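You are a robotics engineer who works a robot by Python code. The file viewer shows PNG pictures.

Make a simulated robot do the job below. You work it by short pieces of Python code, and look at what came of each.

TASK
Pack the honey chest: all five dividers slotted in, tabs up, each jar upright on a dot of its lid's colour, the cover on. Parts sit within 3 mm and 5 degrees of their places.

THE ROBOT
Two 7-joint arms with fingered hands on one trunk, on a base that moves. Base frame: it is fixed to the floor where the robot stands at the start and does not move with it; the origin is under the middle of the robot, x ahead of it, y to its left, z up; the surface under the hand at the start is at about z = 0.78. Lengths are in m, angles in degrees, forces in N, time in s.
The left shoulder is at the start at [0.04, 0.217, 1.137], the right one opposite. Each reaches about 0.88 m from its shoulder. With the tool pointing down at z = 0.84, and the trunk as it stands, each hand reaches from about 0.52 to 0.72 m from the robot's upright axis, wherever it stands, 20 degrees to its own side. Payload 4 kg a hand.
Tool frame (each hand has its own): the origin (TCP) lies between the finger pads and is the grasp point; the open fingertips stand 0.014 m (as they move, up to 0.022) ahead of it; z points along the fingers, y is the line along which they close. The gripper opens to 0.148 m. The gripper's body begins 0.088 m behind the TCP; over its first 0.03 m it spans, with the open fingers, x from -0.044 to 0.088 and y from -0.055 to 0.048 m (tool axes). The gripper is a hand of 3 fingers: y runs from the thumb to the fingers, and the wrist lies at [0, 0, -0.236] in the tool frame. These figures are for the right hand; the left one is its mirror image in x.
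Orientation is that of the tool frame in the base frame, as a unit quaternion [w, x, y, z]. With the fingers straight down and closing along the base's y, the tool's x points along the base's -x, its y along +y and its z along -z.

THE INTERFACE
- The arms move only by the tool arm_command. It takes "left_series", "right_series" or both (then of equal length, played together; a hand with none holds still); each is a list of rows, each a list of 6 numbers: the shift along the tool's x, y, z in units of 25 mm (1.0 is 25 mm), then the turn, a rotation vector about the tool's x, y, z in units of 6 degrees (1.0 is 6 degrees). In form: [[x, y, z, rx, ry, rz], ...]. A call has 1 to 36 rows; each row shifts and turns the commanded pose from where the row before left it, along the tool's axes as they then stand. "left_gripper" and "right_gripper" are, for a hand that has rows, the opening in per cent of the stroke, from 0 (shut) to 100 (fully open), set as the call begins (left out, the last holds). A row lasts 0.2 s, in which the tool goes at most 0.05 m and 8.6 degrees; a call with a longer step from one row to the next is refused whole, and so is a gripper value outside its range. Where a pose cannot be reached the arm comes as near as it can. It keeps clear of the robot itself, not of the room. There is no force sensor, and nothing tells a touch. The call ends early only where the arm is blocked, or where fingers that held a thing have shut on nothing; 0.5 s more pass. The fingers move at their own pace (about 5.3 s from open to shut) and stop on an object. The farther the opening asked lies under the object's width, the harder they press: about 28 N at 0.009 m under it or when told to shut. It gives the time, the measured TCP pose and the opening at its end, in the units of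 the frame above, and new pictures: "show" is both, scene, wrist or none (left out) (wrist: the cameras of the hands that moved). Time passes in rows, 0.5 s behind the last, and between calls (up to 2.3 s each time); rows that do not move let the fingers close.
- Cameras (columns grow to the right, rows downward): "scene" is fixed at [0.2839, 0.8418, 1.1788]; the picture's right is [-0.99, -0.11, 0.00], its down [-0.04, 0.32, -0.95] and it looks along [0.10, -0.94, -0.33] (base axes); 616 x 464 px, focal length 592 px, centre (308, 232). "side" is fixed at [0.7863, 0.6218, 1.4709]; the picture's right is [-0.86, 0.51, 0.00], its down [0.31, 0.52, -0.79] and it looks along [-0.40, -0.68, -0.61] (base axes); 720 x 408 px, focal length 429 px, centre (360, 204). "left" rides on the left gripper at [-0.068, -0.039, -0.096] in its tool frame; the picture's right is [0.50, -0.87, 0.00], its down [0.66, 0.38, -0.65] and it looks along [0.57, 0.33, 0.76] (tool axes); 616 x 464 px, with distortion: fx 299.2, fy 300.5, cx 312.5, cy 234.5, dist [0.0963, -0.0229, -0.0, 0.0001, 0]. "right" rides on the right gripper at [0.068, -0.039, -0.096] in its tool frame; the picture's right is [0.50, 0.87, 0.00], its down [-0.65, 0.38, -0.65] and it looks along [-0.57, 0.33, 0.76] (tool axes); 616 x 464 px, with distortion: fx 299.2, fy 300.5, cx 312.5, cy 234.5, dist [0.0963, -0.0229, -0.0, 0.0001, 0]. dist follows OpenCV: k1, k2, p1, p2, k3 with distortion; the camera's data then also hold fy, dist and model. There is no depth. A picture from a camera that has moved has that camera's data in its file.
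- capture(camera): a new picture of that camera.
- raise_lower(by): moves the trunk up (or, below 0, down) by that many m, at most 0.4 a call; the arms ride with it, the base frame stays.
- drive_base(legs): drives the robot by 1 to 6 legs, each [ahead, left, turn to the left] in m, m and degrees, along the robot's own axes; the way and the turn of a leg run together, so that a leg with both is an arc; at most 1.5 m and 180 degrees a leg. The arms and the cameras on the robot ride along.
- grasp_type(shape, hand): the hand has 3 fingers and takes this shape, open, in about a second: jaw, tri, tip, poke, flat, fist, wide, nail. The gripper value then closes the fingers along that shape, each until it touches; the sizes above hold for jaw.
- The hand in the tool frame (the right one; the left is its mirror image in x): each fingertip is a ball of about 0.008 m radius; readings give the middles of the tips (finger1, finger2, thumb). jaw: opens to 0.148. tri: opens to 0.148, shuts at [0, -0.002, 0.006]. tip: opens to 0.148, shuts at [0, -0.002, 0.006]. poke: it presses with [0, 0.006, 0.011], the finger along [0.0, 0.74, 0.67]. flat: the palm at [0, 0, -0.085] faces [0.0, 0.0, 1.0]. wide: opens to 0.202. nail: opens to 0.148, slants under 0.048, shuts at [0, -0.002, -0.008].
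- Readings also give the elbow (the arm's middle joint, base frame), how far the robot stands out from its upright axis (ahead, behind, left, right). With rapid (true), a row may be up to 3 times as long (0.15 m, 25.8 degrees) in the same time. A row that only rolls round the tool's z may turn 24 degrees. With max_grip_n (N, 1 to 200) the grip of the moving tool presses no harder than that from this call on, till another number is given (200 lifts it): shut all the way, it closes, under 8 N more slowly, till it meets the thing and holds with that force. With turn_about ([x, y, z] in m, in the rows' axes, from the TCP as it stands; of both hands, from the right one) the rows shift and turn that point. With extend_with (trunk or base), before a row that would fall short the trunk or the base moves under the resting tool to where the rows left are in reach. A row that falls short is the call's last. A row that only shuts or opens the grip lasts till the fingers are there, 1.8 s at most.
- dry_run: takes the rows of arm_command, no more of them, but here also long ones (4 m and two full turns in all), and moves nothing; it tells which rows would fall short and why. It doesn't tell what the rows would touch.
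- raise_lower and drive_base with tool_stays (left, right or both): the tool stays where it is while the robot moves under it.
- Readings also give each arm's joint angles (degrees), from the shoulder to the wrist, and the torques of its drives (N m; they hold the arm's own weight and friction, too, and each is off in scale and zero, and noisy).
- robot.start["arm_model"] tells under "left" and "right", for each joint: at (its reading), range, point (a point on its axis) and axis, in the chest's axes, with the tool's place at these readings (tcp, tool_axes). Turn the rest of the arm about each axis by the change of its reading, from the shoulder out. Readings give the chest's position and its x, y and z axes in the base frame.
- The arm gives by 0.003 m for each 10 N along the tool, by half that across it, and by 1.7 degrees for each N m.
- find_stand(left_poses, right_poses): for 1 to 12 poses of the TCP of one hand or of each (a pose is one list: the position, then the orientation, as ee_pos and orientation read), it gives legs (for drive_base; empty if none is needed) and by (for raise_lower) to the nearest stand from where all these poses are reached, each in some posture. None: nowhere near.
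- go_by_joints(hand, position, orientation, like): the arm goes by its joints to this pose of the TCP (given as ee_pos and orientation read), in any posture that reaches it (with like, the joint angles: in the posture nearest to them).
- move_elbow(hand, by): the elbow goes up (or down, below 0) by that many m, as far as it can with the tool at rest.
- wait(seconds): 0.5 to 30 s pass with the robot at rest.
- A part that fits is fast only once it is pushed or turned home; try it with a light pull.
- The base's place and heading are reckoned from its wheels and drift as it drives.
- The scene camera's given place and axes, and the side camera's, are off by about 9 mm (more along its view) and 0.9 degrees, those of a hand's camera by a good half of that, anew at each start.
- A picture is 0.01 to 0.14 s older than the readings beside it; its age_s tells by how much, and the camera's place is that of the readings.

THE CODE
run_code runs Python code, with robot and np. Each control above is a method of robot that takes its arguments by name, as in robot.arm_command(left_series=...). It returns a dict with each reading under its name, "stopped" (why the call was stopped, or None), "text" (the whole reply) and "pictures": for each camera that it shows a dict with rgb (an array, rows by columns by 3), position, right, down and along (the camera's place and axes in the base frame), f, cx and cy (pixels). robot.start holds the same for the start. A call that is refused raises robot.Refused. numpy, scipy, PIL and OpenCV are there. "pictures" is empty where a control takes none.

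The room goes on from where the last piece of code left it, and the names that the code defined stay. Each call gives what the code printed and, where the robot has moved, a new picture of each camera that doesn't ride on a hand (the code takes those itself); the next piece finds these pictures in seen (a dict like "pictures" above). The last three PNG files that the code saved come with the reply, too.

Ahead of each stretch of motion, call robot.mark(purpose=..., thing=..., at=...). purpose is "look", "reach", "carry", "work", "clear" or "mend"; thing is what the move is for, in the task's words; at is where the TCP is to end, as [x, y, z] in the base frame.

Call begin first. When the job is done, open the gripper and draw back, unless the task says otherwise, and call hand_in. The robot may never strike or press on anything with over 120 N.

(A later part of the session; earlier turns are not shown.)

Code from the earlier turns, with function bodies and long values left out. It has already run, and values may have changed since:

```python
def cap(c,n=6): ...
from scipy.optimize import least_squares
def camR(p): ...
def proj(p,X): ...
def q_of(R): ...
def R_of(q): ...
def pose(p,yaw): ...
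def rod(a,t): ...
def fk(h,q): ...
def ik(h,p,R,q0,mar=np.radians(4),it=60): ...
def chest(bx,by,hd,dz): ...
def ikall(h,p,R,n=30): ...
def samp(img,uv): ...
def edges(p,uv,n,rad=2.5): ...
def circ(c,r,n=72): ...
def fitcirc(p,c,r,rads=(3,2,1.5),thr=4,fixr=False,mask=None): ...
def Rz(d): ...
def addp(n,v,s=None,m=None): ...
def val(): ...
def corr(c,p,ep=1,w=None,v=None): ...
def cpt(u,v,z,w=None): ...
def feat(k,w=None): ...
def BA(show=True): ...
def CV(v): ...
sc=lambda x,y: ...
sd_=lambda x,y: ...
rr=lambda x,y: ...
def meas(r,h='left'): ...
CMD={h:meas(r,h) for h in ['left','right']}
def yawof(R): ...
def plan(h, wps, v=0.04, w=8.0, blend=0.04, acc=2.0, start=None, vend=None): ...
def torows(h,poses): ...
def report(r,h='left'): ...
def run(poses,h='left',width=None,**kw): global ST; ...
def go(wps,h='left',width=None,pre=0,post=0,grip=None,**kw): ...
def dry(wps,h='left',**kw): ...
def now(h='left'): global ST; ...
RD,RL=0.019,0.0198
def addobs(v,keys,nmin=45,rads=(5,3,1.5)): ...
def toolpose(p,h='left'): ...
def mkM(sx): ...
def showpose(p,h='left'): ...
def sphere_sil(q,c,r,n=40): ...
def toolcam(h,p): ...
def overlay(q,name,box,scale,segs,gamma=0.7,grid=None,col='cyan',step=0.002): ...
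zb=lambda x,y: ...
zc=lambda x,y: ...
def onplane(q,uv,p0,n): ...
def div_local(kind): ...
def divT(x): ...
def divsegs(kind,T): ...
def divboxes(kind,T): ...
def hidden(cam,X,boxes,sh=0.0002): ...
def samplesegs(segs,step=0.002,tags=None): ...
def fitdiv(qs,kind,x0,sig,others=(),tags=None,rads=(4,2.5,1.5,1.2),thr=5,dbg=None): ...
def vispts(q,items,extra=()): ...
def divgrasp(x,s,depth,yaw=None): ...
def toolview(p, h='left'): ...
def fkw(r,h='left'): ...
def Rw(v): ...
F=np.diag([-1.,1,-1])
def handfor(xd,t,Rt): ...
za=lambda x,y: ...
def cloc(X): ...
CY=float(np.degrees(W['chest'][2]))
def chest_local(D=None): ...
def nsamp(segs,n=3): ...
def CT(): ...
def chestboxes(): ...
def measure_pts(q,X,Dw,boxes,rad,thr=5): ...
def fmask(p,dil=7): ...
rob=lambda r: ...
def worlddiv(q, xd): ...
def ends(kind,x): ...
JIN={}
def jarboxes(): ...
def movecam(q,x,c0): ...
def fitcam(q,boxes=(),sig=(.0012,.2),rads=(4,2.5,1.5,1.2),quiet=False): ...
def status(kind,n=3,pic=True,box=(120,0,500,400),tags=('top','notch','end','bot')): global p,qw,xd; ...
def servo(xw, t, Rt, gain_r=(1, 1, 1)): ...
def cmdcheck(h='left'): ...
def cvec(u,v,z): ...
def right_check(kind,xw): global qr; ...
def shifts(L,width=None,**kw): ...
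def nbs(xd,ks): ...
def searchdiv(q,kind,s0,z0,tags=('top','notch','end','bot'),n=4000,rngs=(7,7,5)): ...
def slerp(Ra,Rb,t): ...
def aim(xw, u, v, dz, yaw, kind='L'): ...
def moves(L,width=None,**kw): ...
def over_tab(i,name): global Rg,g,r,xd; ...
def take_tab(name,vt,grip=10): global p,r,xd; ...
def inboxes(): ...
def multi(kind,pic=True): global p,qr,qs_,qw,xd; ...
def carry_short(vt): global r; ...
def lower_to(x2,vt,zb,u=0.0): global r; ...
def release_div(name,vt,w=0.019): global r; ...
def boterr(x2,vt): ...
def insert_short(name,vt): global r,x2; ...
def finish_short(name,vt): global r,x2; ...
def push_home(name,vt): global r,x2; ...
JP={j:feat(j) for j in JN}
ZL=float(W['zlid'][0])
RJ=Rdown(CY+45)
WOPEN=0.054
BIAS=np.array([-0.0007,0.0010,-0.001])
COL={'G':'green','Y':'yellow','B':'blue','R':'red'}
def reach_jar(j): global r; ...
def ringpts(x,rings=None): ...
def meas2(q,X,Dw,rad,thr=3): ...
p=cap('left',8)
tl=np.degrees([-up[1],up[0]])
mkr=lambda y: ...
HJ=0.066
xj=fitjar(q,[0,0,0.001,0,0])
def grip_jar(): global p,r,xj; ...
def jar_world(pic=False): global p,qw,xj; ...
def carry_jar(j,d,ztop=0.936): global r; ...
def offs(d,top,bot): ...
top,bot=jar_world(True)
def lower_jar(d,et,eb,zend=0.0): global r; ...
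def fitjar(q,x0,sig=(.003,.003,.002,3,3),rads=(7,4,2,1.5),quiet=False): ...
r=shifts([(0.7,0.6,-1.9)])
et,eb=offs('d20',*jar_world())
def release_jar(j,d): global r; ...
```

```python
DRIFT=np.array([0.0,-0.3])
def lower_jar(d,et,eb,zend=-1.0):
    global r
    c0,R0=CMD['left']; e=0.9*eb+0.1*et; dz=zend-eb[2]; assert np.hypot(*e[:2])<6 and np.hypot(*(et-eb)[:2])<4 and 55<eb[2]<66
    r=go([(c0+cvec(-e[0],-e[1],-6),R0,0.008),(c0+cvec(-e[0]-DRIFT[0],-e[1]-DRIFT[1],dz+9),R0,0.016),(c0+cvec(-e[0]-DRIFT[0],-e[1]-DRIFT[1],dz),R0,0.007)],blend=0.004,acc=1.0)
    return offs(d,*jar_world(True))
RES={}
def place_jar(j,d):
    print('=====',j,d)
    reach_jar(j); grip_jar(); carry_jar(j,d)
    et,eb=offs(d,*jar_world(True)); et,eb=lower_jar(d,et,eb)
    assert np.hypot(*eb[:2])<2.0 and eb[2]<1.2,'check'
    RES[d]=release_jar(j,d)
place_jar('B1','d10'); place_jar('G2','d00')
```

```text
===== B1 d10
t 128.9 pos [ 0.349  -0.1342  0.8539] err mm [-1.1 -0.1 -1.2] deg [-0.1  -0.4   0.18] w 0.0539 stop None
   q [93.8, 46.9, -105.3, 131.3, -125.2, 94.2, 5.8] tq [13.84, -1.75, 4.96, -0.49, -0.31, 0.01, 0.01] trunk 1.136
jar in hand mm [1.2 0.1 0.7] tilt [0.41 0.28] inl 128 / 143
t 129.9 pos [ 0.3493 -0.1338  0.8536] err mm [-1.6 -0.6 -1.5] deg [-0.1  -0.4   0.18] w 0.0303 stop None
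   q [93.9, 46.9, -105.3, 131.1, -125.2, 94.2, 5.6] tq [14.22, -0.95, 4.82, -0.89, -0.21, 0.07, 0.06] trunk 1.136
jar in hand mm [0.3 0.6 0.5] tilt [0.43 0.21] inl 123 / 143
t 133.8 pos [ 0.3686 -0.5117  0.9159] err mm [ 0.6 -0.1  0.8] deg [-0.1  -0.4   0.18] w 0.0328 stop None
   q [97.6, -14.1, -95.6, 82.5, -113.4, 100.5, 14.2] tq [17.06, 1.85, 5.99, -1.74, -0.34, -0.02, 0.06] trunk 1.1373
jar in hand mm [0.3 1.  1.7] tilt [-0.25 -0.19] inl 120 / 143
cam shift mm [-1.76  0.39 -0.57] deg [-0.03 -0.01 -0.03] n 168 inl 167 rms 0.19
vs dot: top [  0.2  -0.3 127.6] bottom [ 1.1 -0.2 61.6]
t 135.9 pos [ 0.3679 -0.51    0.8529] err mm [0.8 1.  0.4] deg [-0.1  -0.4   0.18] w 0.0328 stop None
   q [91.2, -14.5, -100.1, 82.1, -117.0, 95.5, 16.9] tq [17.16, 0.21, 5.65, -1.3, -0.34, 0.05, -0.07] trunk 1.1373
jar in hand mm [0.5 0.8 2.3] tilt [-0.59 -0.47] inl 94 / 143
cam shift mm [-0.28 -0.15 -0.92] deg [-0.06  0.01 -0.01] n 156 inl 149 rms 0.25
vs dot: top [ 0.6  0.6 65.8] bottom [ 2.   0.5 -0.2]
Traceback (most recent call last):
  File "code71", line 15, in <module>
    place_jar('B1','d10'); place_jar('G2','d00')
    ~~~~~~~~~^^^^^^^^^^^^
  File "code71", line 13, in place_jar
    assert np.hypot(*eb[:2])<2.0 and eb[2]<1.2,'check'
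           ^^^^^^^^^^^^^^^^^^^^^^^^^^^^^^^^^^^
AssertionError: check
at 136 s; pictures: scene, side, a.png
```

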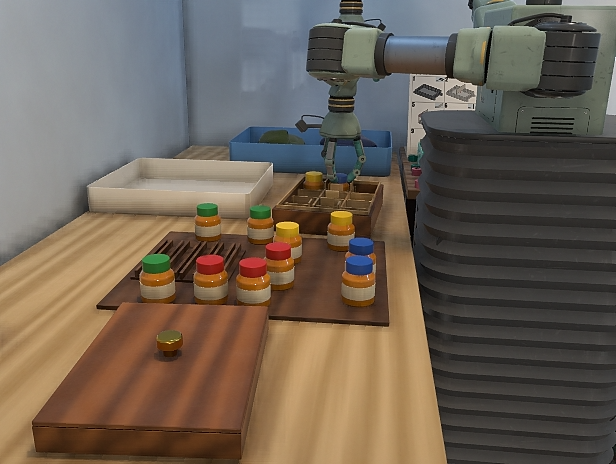

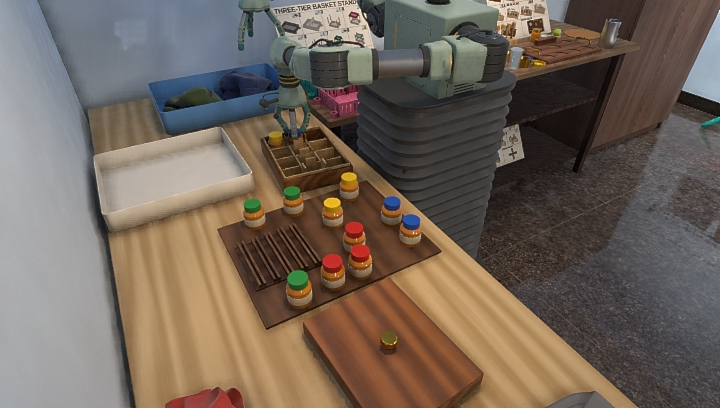

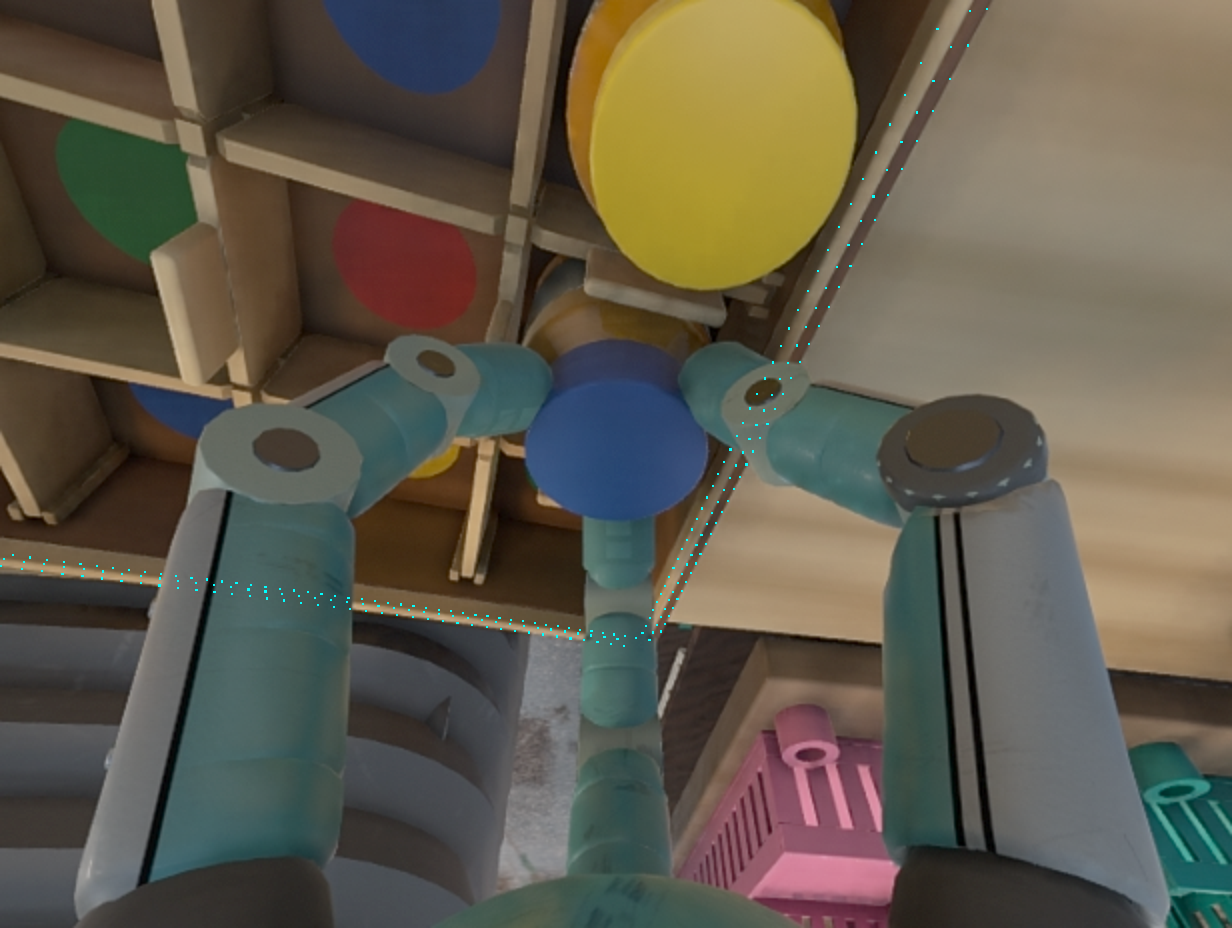

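```python
def jar_world(pic=False,mode='free'):
    global p,xj,qw
    p=cap('left',3); qt=toolview(p)
    def tow(qw,X): return qw['position']+camR(qw)@camR(qt).T@(X-qt['position'])
    qw=corr('left',p); top=tow(qw,xj[:3])
    bx=[((top,Rz(a)),np.array([-.02,-.02,-HJ]),np.array([.02,.02,0.001])) for a in(0,30,60)]
    qw=fitcam(qw,bx,sig=(.001,.12),rads=(5,3,1.5,1.2))
    if mode=='free': xj=fitjar(qt,xj,sig=(.003,.003,.0006,3,3))
    elif mode=='held': xj=fitjar(qt,xj,sig=(.001,.001,.0001,.15,.15),rads=(3,2,1.5))
    else:
        up=camR(qt)@camR(qw).T@[0,0,1.]; x0=np.r_[xj[:2],xj[2]+(ZL-0.0001-tow(qw,xj[:3])[2]),np.degrees([-up[1],up[0]])]
        xj=fitjar(qt,x0,sig=(.003,.003,.0002,.1,.1))
    top=tow(qw,xj[:3]); bot=tow(qw,xj[:3]+Rw([xj[3],xj[4],0])@[0,0,-HJ])
    if pic: T=CT(); overlay(qw,'a.png',(0,0,616,464),2,[(T[0]+T[1]@a,T[0]+T[1]@b) for a,b,t in chest_local()[0] if t!='rib'],step=.004)
    return top,bot
def release_jar(j,d):
    global r
    c0,R0=CMD['left']; robot.mark(purpose='clear',thing=COL[j[0]]+' jar',at=(c0+[0,0,0.04]).tolist())
    r=run([(c0,R0)],width=WOPEN)
    top,bot=jar_world(True,'stand'); e=offs(d,top,bot); JIN[d]=top; return e
def lower_jar(d,et,eb,zend=-1.0):
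    global r
    c0,R0=CMD['left']; e=0.9*eb+0.1*et; dz=zend-eb[2]; assert np.hypot(*e[:2])<6 and np.hypot(*(et-eb)[:2])<4 and 55<eb[2]<66
    r=go([(c0+cvec(-e[0],-e[1],-6),R0,0.008),(c0+cvec(-e[0]-DRIFT[0],-e[1]-DRIFT[1],dz+9),R0,0.016),(c0+cvec(-e[0]-DRIFT[0],-e[1]-DRIFT[1],dz),R0,0.007)],blend=0.004,acc=1.0)
    return offs(d,*jar_world(True,'held'))
r=shifts([(-1.1,-0.4,-0.3)])
RES['d10']=release_jar('B1','d10')
assert np.hypot(*RES['d10'][0][:2])<2
DRIFT=np.array([0.7,0.0])
place_jar('G2','d00')
```

```text
t 136.5 pos [ 0.3665 -0.5087  0.8535] err mm [0.6 2.5 1.3] deg [-0.1  -0.4   0.18] w 0.0328 stop None
   q [91.2, -14.4, -100.1, 82.5, -117.0, 95.5, 17.1] tq [17.37, 0.15, 5.79, -0.37, -0.35, -0.03, 0.09] trunk 1.1373
t 138.2 pos [ 0.3663 -0.5087  0.8539] err mm [0.4 2.5 1.7] deg [-0.1  -0.4   0.18] w 0.0557 stop None
   q [91.2, -14.4, -100.1, 82.5, -117.0, 95.5, 17.1] tq [17.36, -0.35, 5.39, -1.33, -0.36, 0.01, 0.04] trunk 1.1373
cam shift mm [-1.71 -0.03  0.36] deg [-0.01 -0.    0.12] n 148 inl 141 rms 0.26
jar in hand mm [1.1 0.2 1.6] tilt [0.22 0.23] inl 96 / 143
vs dot: top [ 0.2  1.2 65.6] bottom [ 0.3  1.2 -0.4]
===== G2 d00
t 141.6 pos [ 0.5016 -0.2146  0.8548] err mm [ 1.5  1.5 -0.3] deg [-0.1  -0.4   0.18] w 0.0538 stop None
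   q [94.3, 25.9, -104.8, 92.6, -114.4, 91.4, -11.8] tq [18.38, -1.07, 5.3, -1.51, -0.41, -0.08, 0.05] trunk 1.1353
jar in hand mm [-1.8  1.8 -0.7] tilt [0.31 0.39] inl 130 / 143
t 142.5 pos [ 0.4984 -0.2158  0.8553] err mm [0.9 0.1 0.2] deg [-0.1  -0.4   0.18] w 0.0321 stop None
   q [94.3, 26.2, -104.7, 93.5, -114.6, 91.4, -11.3] tq [19.47, -0.55, 5.06, -2.18, -0.28, 0.06, -0.04] trunk 1.1354
jar in hand mm [ 0.6 -0.1 -0.9] tilt [0.2  0.26] inl 113 / 143
t 146.1 pos [ 0.3074 -0.5036  0.9154] err mm [ 0.8  1.1 -1. ] deg [-0.32 -0.48  0.07] w 0.0331 stop None
   q [97.6, -13.8, -94.0, 95.2, -114.9, 100.4, 26.8] tq [15.46, 0.99, 5.89, -2.55, -0.43, -0.09, -0.02] trunk 1.1365
cam shift mm [-0.6   0.45  0.24] deg [-0.06 -0.04  0.04] n 160 inl 160 rms 0.20
jar in hand mm [ 0.5 -0.7  0.3] tilt [0.89 0.09] inl 124 / 143
vs dot: top [  1.8  -0.4 126.1] bottom [ 1.6 -0.  60.1]
t 147.8 pos [ 0.3041 -0.503   0.8553] err mm [-0.2  1.4 -0. ] deg [-0.36 -0.37 -0.07] w 0.0337 stop None
   q [91.4, -14.3, -99.4, 95.4, -119.2, 95.8, 30.0] tq [15.69, -0.6, 6.13, -1.7, -0.5, -0.04, 0.02] trunk 1.1365
cam shift mm [-2.35 -0.25  0.05] deg [-0.04  0.03 -0.01] n 113 inl 108 rms 0.29
jar in hand mm [ 0.2 -0.9  0.4] tilt [ 0.8  -0.22] inl 89 / 143
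vs dot: top [-1.4  0.1 66.3] bottom [-1.3  0.7  0.3]
t 148.9 pos [ 0.3043 -0.5032  0.8554] err mm [0.  1.2 0.1] deg [-0.32 -0.48  0.07] w 0.0521 stop None
   q [91.4, -14.3, -99.4, 95.4, -119.3, 95.8, 30.0] tq [15.52, -0.48, 5.47, -1.11, -0.36, -0.04, 0.0] trunk 1.1365
cam shift mm [-2.24 -0.28  0.1 ] deg [-0.08  0.02 -0.01] n 108 inl 103 rms 0.28
jar in hand mm [ 1.3 -0.6 -0.5] tilt [0.49 0.05] inl 86 / 143
vs dot: top [-0.6  0.9 65.4] bottom [-0.4  1.  -0.6]
at 149 s; pictures: scene, side, a.png
```

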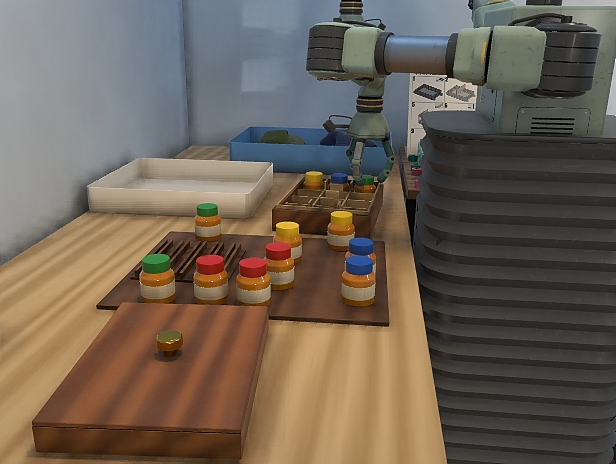

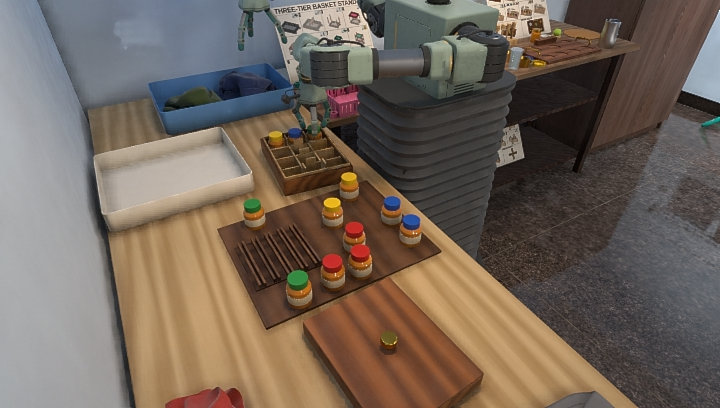

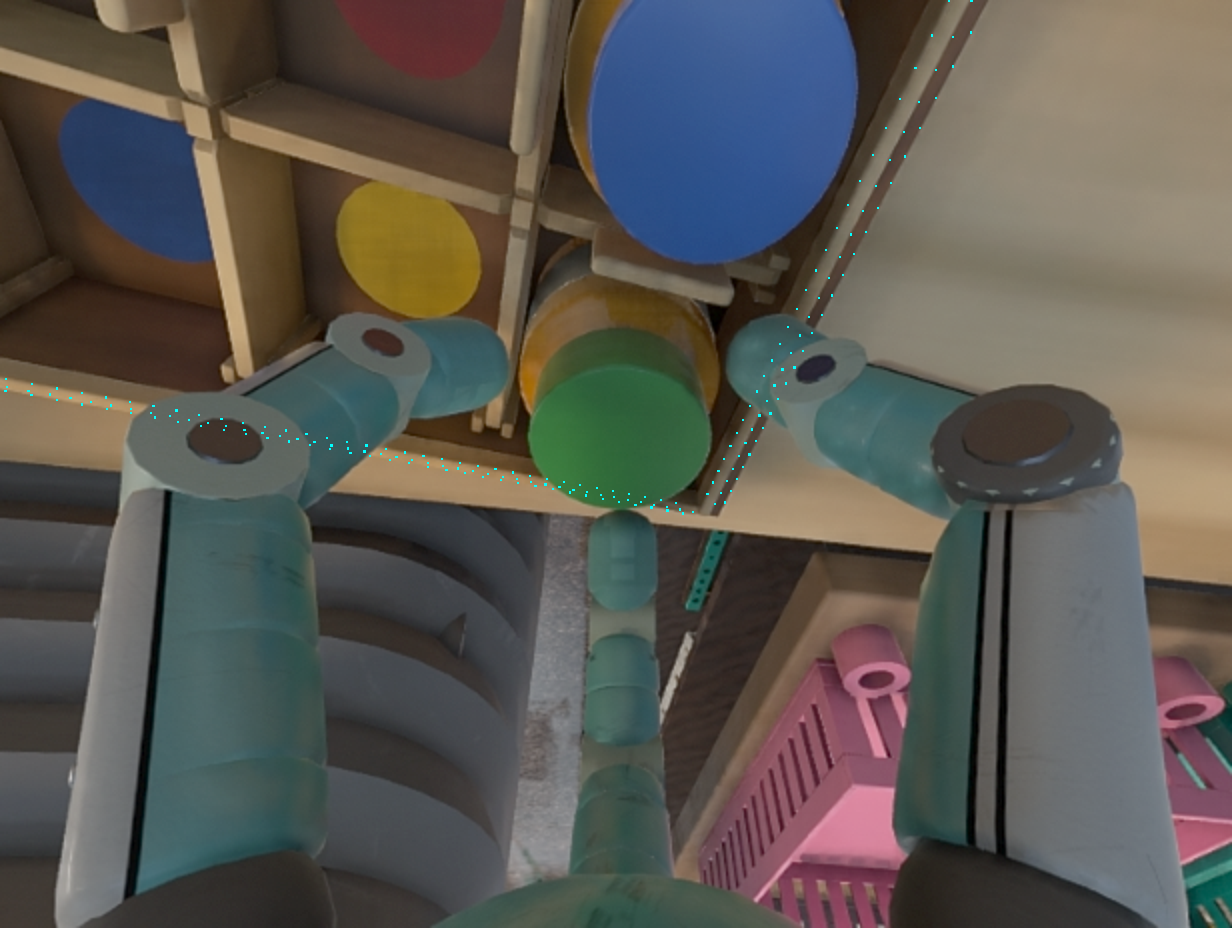

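```python
DRIFT=np.array([0.3,0.4])
def reach_jar(j):
    global r
    c0,R0=CMD['left']; g=np.r_[JP[j][:2],ZL-0.001]-BIAS*[0.3,1,1]
    robot.mark(purpose='reach',thing=COL[j[0]]+' jar',at=(g+BIAS).tolist())
    wps=[(np.r_[c0[:2],0.902],RJ,0.02),(np.r_[g[:2],0.902],RJ,0.042),(g,RJ,0.013)]
    t_=robot.dry_run(left_series=torows('left',plan('left',wps,blend=[0.022,0.022])))['text']; assert t_.startswith('every'),t_
    r=go(wps,blend=[0.022,0.022],width=WOPEN)
def verify_jars():
    out={}
    for c in('scene','side','right'):
        q=corr(c,cap(c,3))
        if c=='right': q=fitcam(q,quiet=True)
        for d,t in JIN.items():
            f=fitcirc(q,np.r_[t[:2],ZL],RL,rads=(2,1.5),fixr=True)
            if f and f['n']>50: out.setdefault(d,[]).append((c,(Rz(-CY)@(f['c']-feat(d))*1e3)[:2].round(1).tolist()))
    for d in JIN: print(d,RES[d][0][:2].round(1),out.get(d))
place_jar('B2','d21'); place_jar('R1','d11'); place_jar('Y2','d01')
verify_jars()
```

```text
===== B2 d21
t 153.8 pos [ 0.3042 -0.0559  0.8524] err mm [-1.1  1.  -2.2] deg [-0.43 -0.52  0.07] w 0.0526 stop None
   q [98.6, 63.1, -112.1, 139.3, -126.5, 92.3, -1.7] tq [11.09, -2.11, 4.0, 0.0, -0.2, -0.19, 0.05] trunk 1.1359
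jar in hand mm [0.1 0.3 1.5] tilt [0.41 0.1 ] inl 131 / 143
t 155.1 pos [ 0.3042 -0.0558  0.8521] err mm [-1.1  1.1 -2.5] deg [-0.43 -0.52  0.07] w 0.0333 stop None
   q [98.6, 63.1, -112.2, 139.3, -126.5, 92.2, -1.6] tq [10.8, -1.51, 4.14, -0.21, -0.38, -0.02, 0.04] trunk 1.1359
jar in hand mm [0.7 1.  1.9] tilt [0.25 0.24] inl 131 / 143
t 159.1 pos [ 0.4358 -0.4588  0.9133] err mm [ 0.8 -1.1 -0.4] deg [-0.32 -0.48  0.07] w 0.0329 stop None
   q [98.8, -6.6, -99.4, 79.4, -109.6, 97.2, 4.3] tq [19.36, -0.06, 5.58, -1.64, -0.37, -0.11, 0.07] trunk 1.136
cam shift mm [-1.79 -0.01 -0.37] deg [-0.06  0.14 -0.05] n 304 inl 293 rms 0.25
jar in hand mm [0.9 0.7 2.3] tilt [0.39 0.11] inl 119 / 143
vs dot: top [  0.3  -2.  126.1] bottom [ 0.5 -2.1 60.1]
t 161.4 pos [ 0.4335 -0.4557  0.8525] err mm [-0.9  0.3 -0.1] deg [-0.43 -0.52  0.07] w 0.0329 stop None
   q [92.7, -6.6, -102.7, 79.6, -113.1, 92.3, 7.3] tq [19.84, 0.2, 5.66, -1.2, -0.3, -0.1, 0.06] trunk 1.136
cam shift mm [-0.74  0.83 -0.17] deg [-0.01 -0.01 -0.05] n 168 inl 164 rms 0.21
jar in hand mm [1.  0.8 2.3] tilt [0.49 0.22] inl 86 / 143
vs dot: top [-1.1  0.5 65.1] bottom [-1.1  0.5 -0.9]
t 162.5 pos [ 0.4321 -0.4548  0.8521] err mm [-2.3  1.2 -0.5] deg [-0.43 -0.52  0.07] w 0.0519 stop None
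   q [92.7, -6.6, -102.7, 79.7, -113.1, 92.2, 7.4] tq [18.17, -1.05, 5.23, -1.64, -0.33, 0.03, -0.09] trunk 1.136
cam shift mm [-0.88  0.42 -0.16] deg [ 0.03 -0.08 -0.06] n 162 inl 155 rms 0.20
jar in hand mm [1.4 0.1 2.5] tilt [0.59 0.21] inl 102 / 143
vs dot: top [-0.9  0.9 65.3] bottom [-1.   0.9 -0.7]
===== R1 d11
t 167.2 pos [ 0.4317 -0.015   0.8535] err mm [-2.1  0.9 -1.1] deg [-0.43 -0.52  0.07] w 0.0519 stop None
   q [99.3, 57.4, -111.9, 110.3, -116.5, 88.6, -24.6] tq [14.11, -2.5, 5.55, -1.52, -0.33, -0.08, 0.04] trunk 1.1384
jar in hand mm [ 1.3 -1.8  1. ] tilt [0.35 0.19] inl 115 / 143
t 168.2 pos [ 0.4334 -0.0165  0.8533] err mm [-2.6 -0.  -1.3] deg [-0.43 -0.52  0.07] w 0.0314 stop None
   q [99.2, 57.0, -111.8, 110.2, -116.4, 88.6, -24.4] tq [14.52, -2.6, 5.39, -1.64, -0.3, -0.08, -0.03] trunk 1.1384
jar in hand mm [1.9 0.9 1.1] tilt [0.42 0.23] inl 117 / 143
t 173.0 pos [ 0.3733 -0.4486  0.9145] err mm [-0.1  3.6  0. ] deg [-0.36 -0.37  0.03] w 0.0332 stop None
   q [99.3, -4.4, -97.6, 94.7, -111.4, 96.8, 17.7] tq [17.88, 1.44, 6.19, -1.99, -0.24, -0.04, 0.04] trunk 1.1361
cam shift mm [-1.61 -0.2   0.42] deg [-0.01  0.05  0.  ] n 189 inl 186 rms 0.22
jar in hand mm [2.2 1.2 2.5] tilt [0.11 0.52] inl 115 / 143
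vs dot: top [ -0.5   1.5 127.6] bottom [-0.4  0.9 61.6]
t 174.5 pos [ 0.3709 -0.455   0.8522] err mm [-2.4 -1.4  0.3] deg [-0.36 -0.37  0.18] w 0.034 stop None
   q [93.0, -5.7, -102.1, 93.4, -115.8, 92.1, 20.6] tq [16.97, -0.99, 4.94, -1.14, -0.28, -0.04, 0.05] trunk 1.1362
cam shift mm [-0.98 -0.49 -0.46] deg [-0.02  0.01 -0.05] n 93 inl 90 rms 0.21
jar in hand mm [2.2 0.9 2.6] tilt [0.1  0.26] inl 98 / 143
vs dot: top [-0.7 -3.2 65.2] bottom [-0.5 -3.7 -0.8]
Traceback (most recent call last):
  File "code73", line 19, in <module>
    place_jar('B2','d21'); place_jar('R1','d11'); place_jar('Y2','d01')
                           ~~~~~~~~~^^^^^^^^^^^^
  File "code71", line 13, in place_jar
    assert np.hypot(*eb[:2])<2.0 and eb[2]<1.2,'check'
           ^^^^^^^^^^^^^^^^^^^^^^^^^^^^^^^^^^^
AssertionError: check
at 175 s; pictures: scene, side, a.png
```

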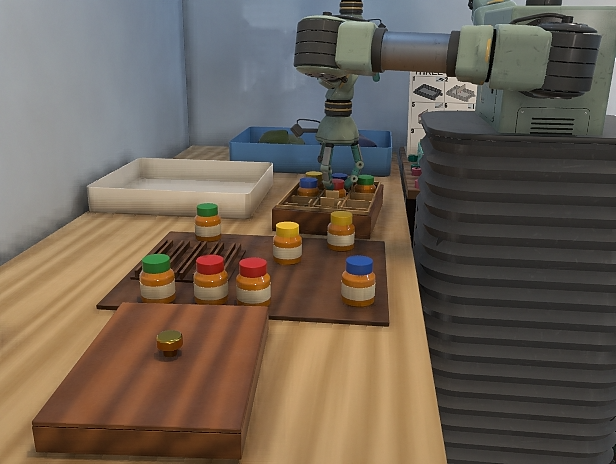

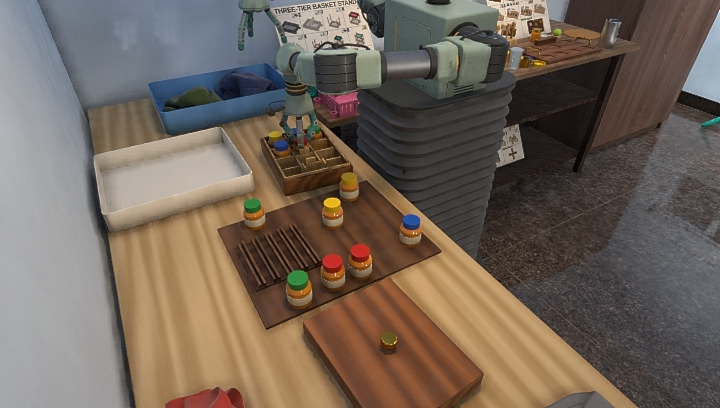

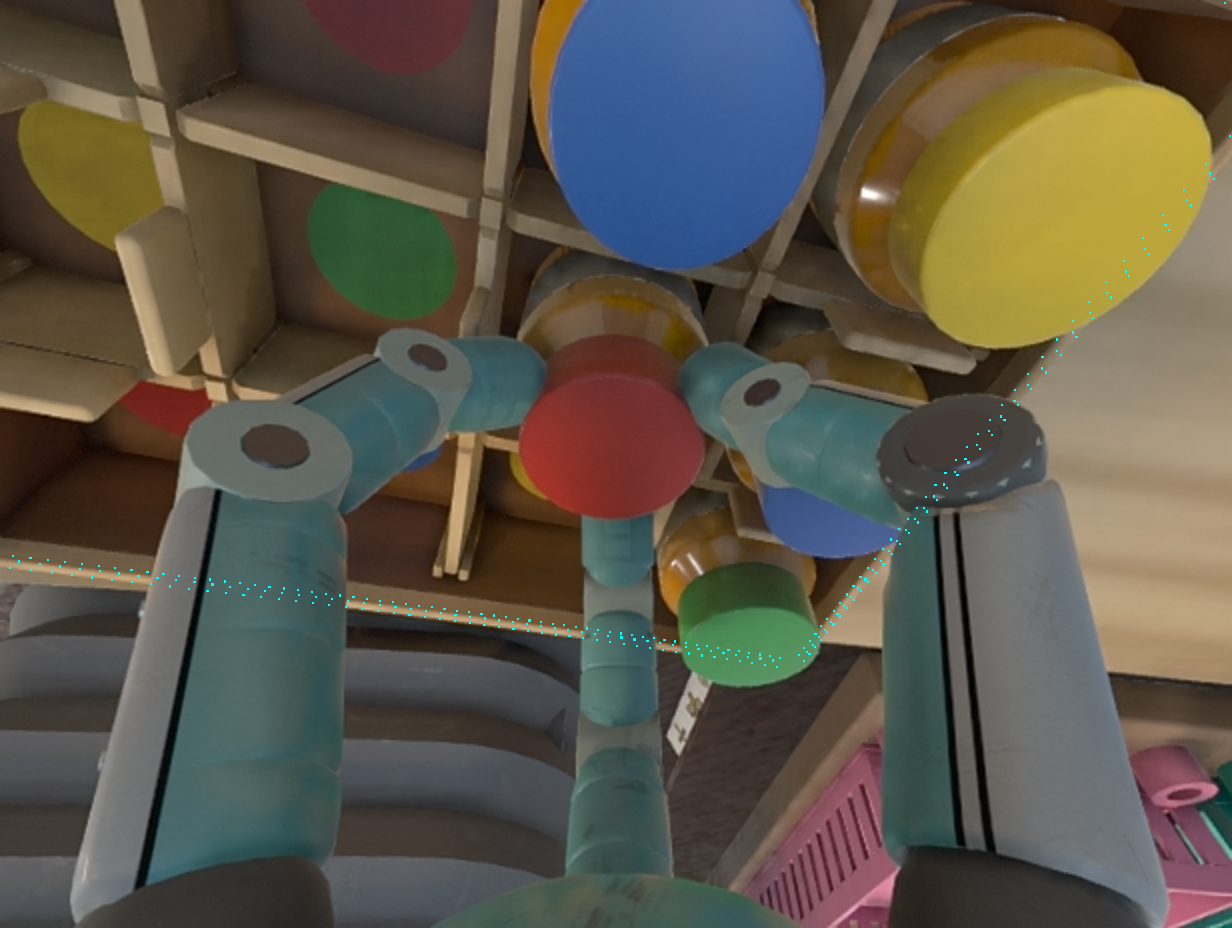

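```python
def settle_jar(d,et,eb):
    global r
    for it in range(3):
        e=0.8*eb+0.2*et; er=np.hypot(*e[:2]); up=eb[2]>0.6
        if not up and er<1.7: return et,eb
        if up and er<2.6:
            k=0.85 if er>0.7 else 0; dz=-1.1-eb[2]
            r=shifts([(-k*e[0],-k*e[1],dz*0.3),(-k*e[0],-k*e[1],dz)])
        else:
            dz=2.2-eb[2]; r=shifts([(-0.3*e[0],-0.3*e[1],dz),(-0.9*e[0],-0.9*e[1],dz)])
        et,eb=offs(d,*jar_world(True,'held'))
    assert np.hypot(*eb[:2])<1.9 and eb[2]<1.0,'check'
    return et,eb
robot.mark(purpose='mend',thing='red jar',at=(CMD['left'][0]+cvec(0.5,3.4,0)).tolist())
et,eb=settle_jar('d11',*offs('d11',*jar_world(True,'held')))
RES['d11']=release_jar('R1','d11')
def place_jar(j,d):
    global r
    print('=====',j,d)
    reach_jar(j); grip_jar(); carry_jar(j,d)
    et,eb=offs(d,*jar_world(True))
    c0,R0=CMD['left']; e=(0.9*eb+0.1*et)*0.7; dz=3.2-eb[2]; assert np.hypot(*eb[:2])<6 and np.hypot(*(et-eb)[:2])<4 and 55<eb[2]<66
    r=go([(c0+cvec(-e[0],-e[1],-6),R0,0.008),(c0+cvec(-e[0],-e[1],dz),R0,0.014)],blend=0.004,acc=1.5)
    et,eb=settle_jar(d,*offs(d,*jar_world(True,'held')))
    RES[d]=release_jar(j,d); assert np.hypot(*RES[d][0][:2])<2.2
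place_jar('Y2','d01')
```

```text
cam shift mm [-1.02 -0.5  -0.48] deg [-0.01  0.   -0.05] n 94 inl 89 rms 0.24
jar in hand mm [2.2 0.9 2.7] tilt [0.13 0.19] inl 99 / 143
vs dot: top [-0.7 -3.2 65.3] bottom [-0.4 -3.6 -0.7]
t 175.4 pos [ 0.3726 -0.449   0.8554] err mm [-1.5  1.4  0.6] deg [-0.36 -0.37  0.18] w 0.0341 stop None
   q [93.4, -5.0, -102.0, 94.0, -115.6, 92.2, 20.4] tq [18.73, -0.28, 5.74, -1.81, -0.22, -0.07, 0.04] trunk 1.1361
cam shift mm [-0.35 -0.56 -0.16] deg [0.02 0.07 0.03] n 100 inl 97 rms 0.22
jar in hand mm [2.3 0.9 2.7] tilt [0.05 0.19] inl 90 / 143
vs dot: top [ 0.4  1.8 68.3] bottom [0.9 1.4 2.3]
t 176.1 pos [ 0.3724 -0.4509  0.8519] err mm [-0.9  0.7  0.5] deg [-0.36 -0.37 -0.07] w 0.0341 stop None
   q [93.1, -5.3, -102.1, 93.9, -115.9, 92.0, 20.7] tq [17.25, -0.28, 5.69, -1.97, -0.44, -0.1, 0.05] trunk 1.1361
cam shift mm [-2.02  2.1  -0.6 ] deg [ 0.01  0.03 -0.02] n 97 inl 93 rms 0.21
jar in hand mm [2.3 0.9 2.7] tilt [-0.02  0.26] inl 92 / 143
vs dot: top [-0.6 -0.2 65.5] bottom [-0.4 -0.8 -0.5]
t 177.7 pos [ 0.3731 -0.4521  0.8527] err mm [-0.2 -0.5  1.3] deg [-0.21 -0.44 -0.07] w 0.0542 stop None
   q [93.2, -5.5, -102.1, 93.7, -115.8, 92.1, 20.6] tq [16.81, 1.22, 3.78, -1.73, -0.36, 0.8, -0.02] trunk 1.1357
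cam shift mm [-1.02  1.25 -0.23] deg [-0.01  0.03 -0.02] n 92 inl 89 rms 0.21
jar in hand mm [3.7 1.5 1.7] tilt [0.54 0.08] inl 89 / 143
vs dot: top [-0.5 -0.9 65.6] bottom [-0.4 -0.9 -0.4]
===== Y2 d01
t 181.0 pos [ 0.3441 -0.2015  0.8527] err mm [-0.6  1.  -1.9] deg [-0.25 -0.33  0.18] w 0.0535 stop None
   q [96.2, 34.4, -107.9, 130.1, -122.6, 89.9, 18.5] tq [15.03, -1.23, 4.86, -0.24, -0.42, -0.04, 0.06] trunk 1.1354
jar in hand mm [ 1.4 -0.7  1.5] tilt [0.44 0.25] inl 127 / 143
t 181.9 pos [ 0.3434 -0.2009  0.8533] err mm [-2.9  1.2 -1.3] deg [-0.25 -0.33  0.18] w 0.0337 stop None
   q [96.2, 34.5, -107.9, 130.0, -122.5, 89.9, 18.2] tq [15.83, -0.28, 4.71, -1.29, -0.27, 0.05, -0.05] trunk 1.1354
jar in hand mm [ 0.3 -0.9  1.4] tilt [0.45 0.15] inl 128 / 143
t 185.2 pos [ 0.3101 -0.4433  0.9138] err mm [-2.7  0.1 -0.4] deg [-0.21 -0.44  0.18] w 0.0337 stop None
   q [99.8, -4.6, -96.6, 107.1, -112.5, 95.9, 31.0] tq [16.1, 1.2, 5.68, -1.33, -0.39, -0.1, 0.04] trunk 1.1359
cam shift mm [-2.13  0.35 -0.38] deg [-0.07  0.07 -0.  ] n 172 inl 167 rms 0.20
jar in hand mm [0.2 0.  1.9] tilt [ 0.63 -0.1 ] inl 123 / 143
vs dot: top [ -2.5   0.6 125.9] bottom [-2.3  0.9 59.9]
t 186.8 pos [ 0.3111 -0.4451  0.857 ] err mm [-3.2 -0.9 -0.5] deg [-0.21 -0.44  0.18] w 0.0337 stop None
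   q [94.1, -5.7, -101.8, 106.0, -117.5, 91.9, 33.3] tq [16.25, -0.93, 5.61, -1.37, -0.41, -0.09, 0.07] trunk 1.1359
cam shift mm [-1.11  1.24 -0.15] deg [-0.01  0.03  0.06] n 87 inl 86 rms 0.24
jar in hand mm [ 0.1 -0.   1.9] tilt [ 0.54 -0.09] inl 106 / 143
vs dot: top [-0.6 -1.7 69.4] bottom [-0.5 -1.5  3.4]
t 188.0 pos [ 0.3139 -0.4429  0.852 ] err mm [-1.   0.1 -1. ] deg [-0.25 -0.33  0.18] w 0.0337 stop None
   q [93.7, -5.4, -102.3, 106.0, -117.9, 91.5, 33.3] tq [15.67, -0.73, 5.72, -1.07, -0.36, -0.06, -0.03] trunk 1.1359
cam shift mm [-1.29 -0.33 -0.07] deg [-0.09  0.04 -0.04] n 87 inl 85 rms 0.23
jar in hand mm [0.2 0.  2. ] tilt [ 0.42 -0.11] inl 102 / 143
vs dot: top [ 0.5  0.5 65.3] bottom [ 0.9  0.6 -0.7]
t 189.2 pos [ 0.3136 -0.4431  0.8519] err mm [-1.3 -0.1 -1.1] deg [-0.36 -0.37  0.03] w 0.0528 stop None
   q [93.7, -5.5, -102.3, 106.0, -117.9, 91.5, 33.3] tq [16.11, 0.01, 5.58, -1.43, -0.28, 0.01, -0.02] trunk 1.1359
cam shift mm [-1.19 -0.36  0.01] deg [-0.13  0.04 -0.02] n 74 inl 74 rms 0.21
jar in hand mm [ 0.7 -0.1  2.3] tilt [0.51 0.1 ] inl 99 / 143
vs dot: top [ 0.8  0.4 65.6] bottom [ 0.9  0.4 -0.4]
at 189 s; pictures: scene, side, a.png
```

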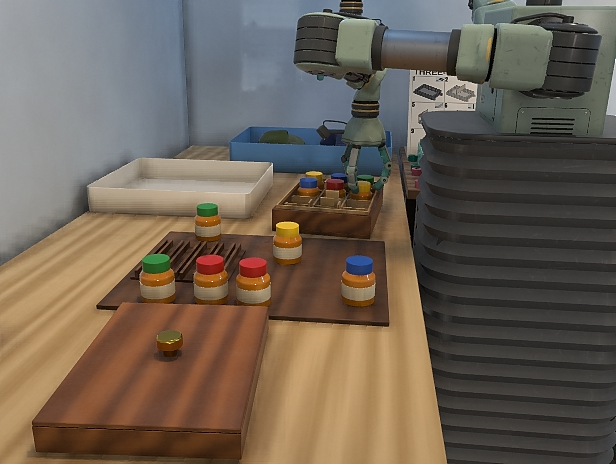

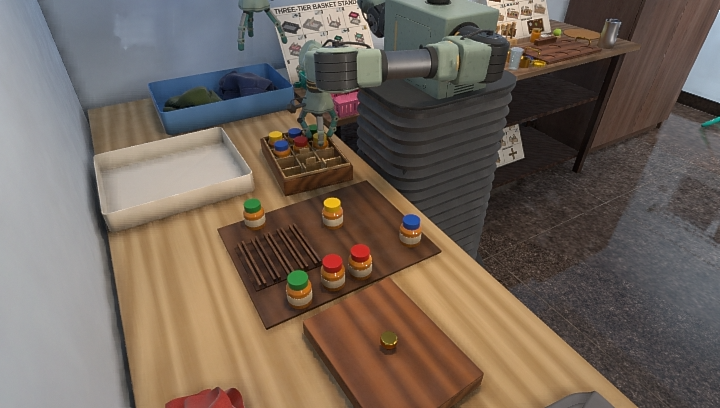

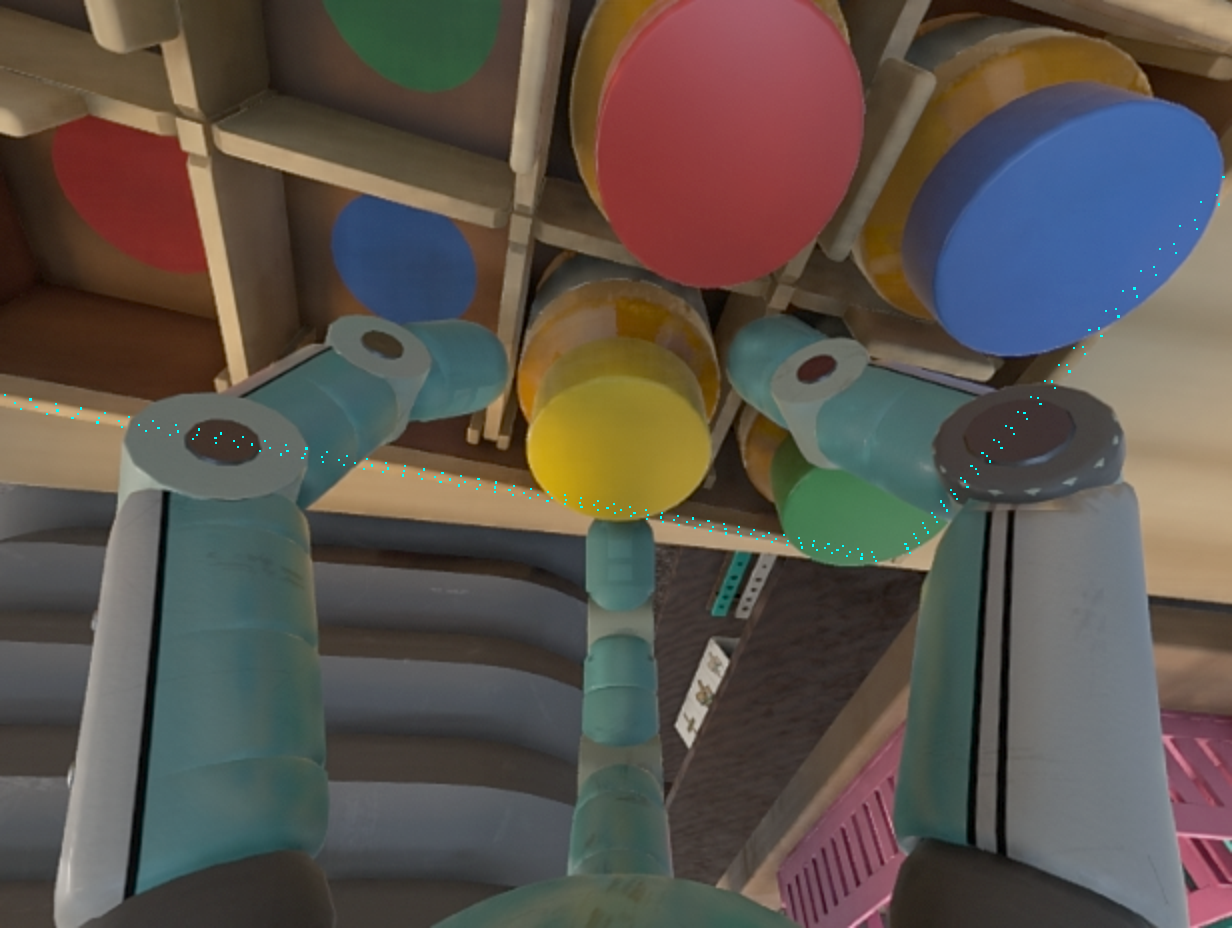

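```python
BIAS=np.array([-0.0012,0.0010,-0.001])
def reach_jar(j):
    global r
    c0,R0=CMD['left']; g=np.r_[JP[j][:2],ZL+0.0004]-BIAS*[0.7,1,1]
    robot.mark(purpose='reach',thing=COL[j[0]]+' jar',at=(g+BIAS).tolist())
    wps=[(np.r_[c0[:2],0.903],RJ,0.02),(np.r_[g[:2],0.903],RJ,0.042),(g,RJ,0.013)]
    t_=robot.dry_run(left_series=torows('left',plan('left',wps,blend=[0.022,0.022])))['text']; assert t_.startswith('every'),t_
    r=go(wps,blend=[0.022,0.022],width=WOPEN)
def grip_jar():
    global r,xj,p
    p=cap('left',2); xj=fitjar(toolview(p),[0,0,0.0,*tl],sig=(.003,.003,.0015,.3,.3)); assert np.hypot(*xj[:2])<0.005
    c0,R0=CMD['left']; d=R0@F@[xj[0],xj[1],0]*0.8
    if np.linalg.norm(d)<0.001: d*=0
    if xj[2]<-0.0012: d[2]=xj[2]+0.0005
    r=run([(c0+d,R0)]*2,width=0,max_grip_n=15)
    p=cap('left',2); xj=fitjar(toolview(p),np.r_[0,0,xj[2]-d[2],xj[3:]]); assert 0.027<r['left_width']<0.04
def release_jar(j,d):
    global r,xj
    c0,R0=CMD['left']; robot.mark(purpose='clear',thing=COL[j[0]]+' jar',at=(c0+[0,0,0.04]).tolist())
    r=run([(c0+[0,0,0.0003],R0),(c0+[0,0,0.0022],R0)],width=WOPEN)
    top,bot=jar_world(True,'stand'); e=offs(d,top,bot); JIN[d]=top; return e
place_jar('R2','d22'); place_jar('G1','d12'); place_jar('B3','d02')
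verify_jars()
```

```text
===== R2 d22
t 194.2 pos [0.4583 0.0566 0.8544] err mm [-2.1  1.3 -1.6] deg [-0.21 -0.44  0.18] w 0.0528 stop None
   q [102.6, 60.4, -116.5, 98.9, -111.5, 86.8, -39.5] tq [13.79, -3.76, 5.98, -1.43, -0.36, -0.03, 0.06] trunk 1.1346
jar in hand mm [ 1.6 -0.6  0.4] tilt [0.35 0.1 ] inl 122 / 143
t 195.2 pos [0.4585 0.0556 0.8534] err mm [-3.2 -0.1 -2.6] deg [-0.21 -0.44  0.18] w 0.0352 stop None
   q [102.5, 60.3, -116.5, 98.6, -111.5, 86.7, -39.6] tq [14.59, -2.92, 5.3, -1.6, -0.3, -0.13, 0.06] trunk 1.1346
jar in hand mm [1.1 0.7 0.6] tilt [0.47 0.04] inl 116 / 143
t 200.3 pos [ 0.4394 -0.395   0.915 ] err mm [-2.   2.3  0. ] deg [-0.21 -0.44  0.18] w 0.0338 stop None
   q [101.0, 3.0, -102.1, 89.5, -107.4, 93.6, 5.6] tq [20.46, 0.87, 5.52, -2.02, -0.4, -0.08, 0.04] trunk 1.1373
cam shift mm [-1.26 -0.22  0.83] deg [-0.04  0.02 -0.05] n 225 inl 220 rms 0.23
jar in hand mm [1.5 1.  1.7] tilt [ 0.92 -0.13] inl 106 / 143
vs dot: top [ -0.2   1.1 126.8] bottom [-0.3  1.7 60.8]
t 202.0 pos [ 0.4418 -0.3972  0.856 ] err mm [ 0.4  1.2 -1.4] deg [-0.21 -0.44  0.18] w 0.0338 stop None
   q [95.2, 2.1, -105.1, 88.7, -111.2, 89.2, 8.3] tq [19.34, -0.73, 5.79, -1.91, -0.37, -0.1, 0.07] trunk 1.1373
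cam shift mm [ 0.69  0.65 -1.83] deg [-0.06 -0.02 -0.15] n 163 inl 161 rms 0.19
jar in hand mm [1.4 1.  1.7] tilt [ 0.98 -0.3 ] inl 94 / 143
vs dot: top [ 0.2 -0.1 69.2] bottom [0.3 0.6 3.2]
t 202.7 pos [ 0.4395 -0.398   0.8532] err mm [-1.9  0.4  0.1] deg [-0.21 -0.44  0.18] w 0.0338 stop None
   q [94.8, 2.0, -105.3, 88.6, -111.4, 88.9, 8.6] tq [19.16, 0.64, 5.71, -2.22, -0.43, -0.16, -0.01] trunk 1.1373
cam shift mm [-1.84  0.56 -0.46] deg [-0.    0.03  0.02] n 159 inl 155 rms 0.21
jar in hand mm [1.4 1.1 1.7] tilt [ 1.02 -0.33] inl 90 / 143
vs dot: top [-0.5 -1.3 65.3] bottom [-0.5 -0.5 -0.7]
t 204.3 pos [ 0.4407 -0.3981  0.854 ] err mm [-0.7  0.3 -1.3] deg [-0.21 -0.44  0.18] w 0.0526 stop None
   q [94.9, 2.0, -105.2, 88.6, -111.3, 88.9, 8.5] tq [19.68, 0.03, 5.68, -1.14, -0.27, 0.14, 0.01] trunk 1.1373
cam shift mm [0.19 0.23 0.07] deg [-0.09 -0.04 -0.06] n 154 inl 149 rms 0.21
jar in hand mm [1.7 1.5 0.4] tilt [0.58 0.24] inl 91 / 143
vs dot: top [-0.6 -0.8 65.2] bottom [-0.7 -0.8 -0.8]
===== G1 d12
t 207.6 pos [ 0.6015 -0.2156  0.8568] err mm [-1.9  0.1  0.8] deg [-0.21 -0.44  0.18] w 0.0524 stop None
   q [94.5, 14.6, -110.1, 60.4, -103.1, 89.5, -33.7] tq [22.15, -0.26, 4.57, -2.37, -0.35, -0.11, 0.02] trunk 1.137
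jar in hand mm [ 1.9 -0.8 -1.4] tilt [0.39 0.23] inl 123 / 143
t 208.5 pos [ 0.6038 -0.2153  0.855 ] err mm [-1.2 -0.1 -0.1] deg [-0.17 -0.55  0.07] w 0.0336 stop None
   q [94.4, 14.3, -110.1, 59.4, -103.0, 89.6, -34.4] tq [21.95, -0.61, 4.11, -2.63, -0.17, 0.07, -0.03] trunk 1.137
jar in hand mm [-0.   0.5 -1.2] tilt [0.28 0.3 ] inl 122 / 143
t 211.7 pos [ 0.3815 -0.3922  0.9172] err mm [-0.1 -2.3  0.4] deg [-0.46 -0.41  0.18] w 0.0345 stop None
   q [101.9, 4.3, -100.4, 103.0, -108.9, 93.2, 18.3] tq [17.8, 1.09, 5.99, -2.0, -0.38, -0.09, -0.02] trunk 1.1367
cam shift mm [-0.67 -0.06 -0.  ] deg [ 0.05 -0.03 -0.04] n 160 inl 154 rms 0.25
jar in hand mm [-0.5  0.4 -0.8] tilt [ 0.24 -0.08] inl 109 / 143
vs dot: top [ -0.3  -3.8 127.4] bottom [ 0.1 -3.8 61.4]
t 213.4 pos [ 0.3796 -0.3862  0.8579] err mm [-2.2  1.  -0.7] deg [-0.32 -0.48  0.18] w 0.0345 stop None
   q [96.0, 4.4, -104.6, 103.5, -114.2, 88.8, 21.3] tq [17.85, -0.5, 5.81, -2.2, -0.4, -0.03, 0.01] trunk 1.1367
cam shift mm [-0.71  0.35 -0.22] deg [-0.   -0.08 -0.14] n 124 inl 117 rms 0.25
jar in hand mm [-0.5  0.4 -0.8] tilt [ 0.34 -0.14] inl 92 / 143
vs dot: top [-0.7  2.1 68.1] bottom [-0.2  2.3  2.1]
t 214.2 pos [ 0.3787 -0.3883  0.8548] err mm [-3.2  0.9 -0.5] deg [-0.32 -0.48  0.18] w 0.0345 stop None
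   q [95.7, 4.1, -104.8, 103.2, -114.5, 88.6, 21.6] tq [17.91, -0.64, 5.59, -1.55, -0.13, -0.05, -0.01] trunk 1.1367
cam shift mm [-0.69 -0.79 -0.36] deg [-0.01 -0.02  0.03] n 118 inl 113 rms 0.23
jar in hand mm [-0.6  0.4 -0.7] tilt [ 0.31 -0.27] inl 93 / 143
vs dot: top [-1.4  0.  65. ] bottom [-0.7  0.2 -1. ]
t 215.9 pos [ 0.3787 -0.3881  0.857 ] err mm [-3.2  1.1 -0.5] deg [-0.32 -0.48  0.18] w 0.0544 stop None
   q [95.8, 4.1, -104.7, 103.3, -114.3, 88.7, 21.5] tq [18.03, 0.69, 5.89, -1.71, -0.25, 0.08, -0.06] trunk 1.1367
cam shift mm [-1.33  1.24 -0.54] deg [ 0.05 -0.04 -0.12] n 115 inl 107 rms 0.27
jar in hand mm [ 0.1 -0.1 -1.5] tilt [0.49 0.  ] inl 100 / 143
vs dot: top [-0.6  0.1 65.5] bottom [-0.4  0.2 -0.5]
===== B3 d02
t 220.5 pos [0.3015 0.0257 0.8511] err mm [-5.5  1.1 -4.9] deg [-0.46 -0.41  0.18] w 0.0536 stop None
   q [110.0, 76.2, -124.2, 134.2, -123.9, 90.1, -19.8] tq [8.27, -5.36, 4.73, -0.53, -0.29, -0.15, 0.1] trunk 1.1353
jar in hand mm [ 2.3 -1.2  2.9] tilt [0.43 0.06] inl 134 / 143
t 221.5 pos [0.3056 0.0237 0.8516] err mm [-3.4 -1.4 -4.4] deg [-0.46 -0.41  0.18] w 0.0332 stop None
   q [110.1, 75.9, -124.0, 133.8, -123.6, 90.1, -20.0] tq [8.83, -5.18, 4.52, -0.46, -0.32, 0.06, -0.05] trunk 1.1353
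jar in hand mm [1.  0.4 1.8] tilt [ 0.53 -0.08] inl 125 / 143
t 226.2 pos [ 0.3165 -0.3827  0.9139] err mm [-3.4  1.6  0.1] deg [-0.32 -0.48 -0.07] w 0.0343 stop None
   q [102.2, 4.4, -99.5, 116.0, -110.7, 91.9, 31.9] tq [16.54, 1.19, 6.2, -1.44, -0.32, 0.01, 0.0] trunk 1.1355
cam shift mm [-0.69  0.78  1.25] deg [ 0.01  0.03 -0.12] n 113 inl 112 rms 0.24
jar in hand mm [1.3 0.5 2.8] tilt [0.43 0.05] inl 125 / 143
vs dot: top [ -1.3   0.6 126.9] bottom [-1.   0.7 60.9]
t 227.9 pos [ 0.3193 -0.3833  0.8573] err mm [-1.3  1.5  1.2] deg [-0.32 -0.48 -0.07] w 0.0343 stop None
   q [96.3, 3.3, -104.8, 115.3, -117.0, 88.2, 34.8] tq [15.91, 0.38, 5.64, -1.18, -0.43, 0.0, 0.0] trunk 1.1355
cam shift mm [-0.34 -0.32 -0.21] deg [ 0.01  0.03 -0.01] n 89 inl 78 rms 0.25
jar in hand mm [1.3 0.3 2.9] tilt [ 0.32 -0.08] inl 94 / 143
vs dot: top [-0.2 -0.2 70.1] bottom [ 0.3 -0.2  4.1]
t 228.7 pos [ 0.3179 -0.3832  0.8525] err mm [-2.7  1.6  1.6] deg [-0.17 -0.55  0.18] w 0.0343 stop None
   q [95.8, 3.1, -105.2, 115.1, -117.5, 87.9, 35.0] tq [15.42, 0.49, 5.14, -0.49, -0.4, -0.19, 0.02] trunk 1.1355
cam shift mm [-1.19 -0.33 -1.08] deg [ 0.01  0.05 -0.03] n 87 inl 82 rms 0.25
jar in hand mm [1.2 0.4 3. ] tilt [ 0.28 -0.14] inl 104 / 143
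vs dot: top [-0.3 -0.5 65.1] bottom [ 0.2 -0.4 -0.9]
t 230.1 pos [ 0.3177 -0.3833  0.8523] err mm [-2.9  1.5 -0.8] deg [-0.32 -0.48  0.03] w 0.0549 stop None
   q [95.8, 3.1, -105.2, 115.0, -117.5, 87.9, 35.0] tq [16.84, 0.05, 5.28, -1.57, -0.28, 0.18, 0.01] trunk 1.1355
cam shift mm [-1.23 -0.32 -1.11] deg [ 0.01  0.02 -0.04] n 82 inl 78 rms 0.24
jar in hand mm [1.7 0.2 3.7] tilt [0.39 0.07] inl 107 / 143
vs dot: top [-0.1 -0.4 65.5] bottom [ 0.1 -0.4 -0.5]
Traceback (most recent call last):
  File "code75", line 24, in <module>
    verify_jars()
    ~~~~~~~~~~~^^
  File "code73", line 18, in verify_jars
    for d in JIN: print(d,RES[d][0][:2].round(1),out.get(d))
                          ~~~^^^
KeyError: 'd20'
at 230 s; pictures: scene, side, a.png
```

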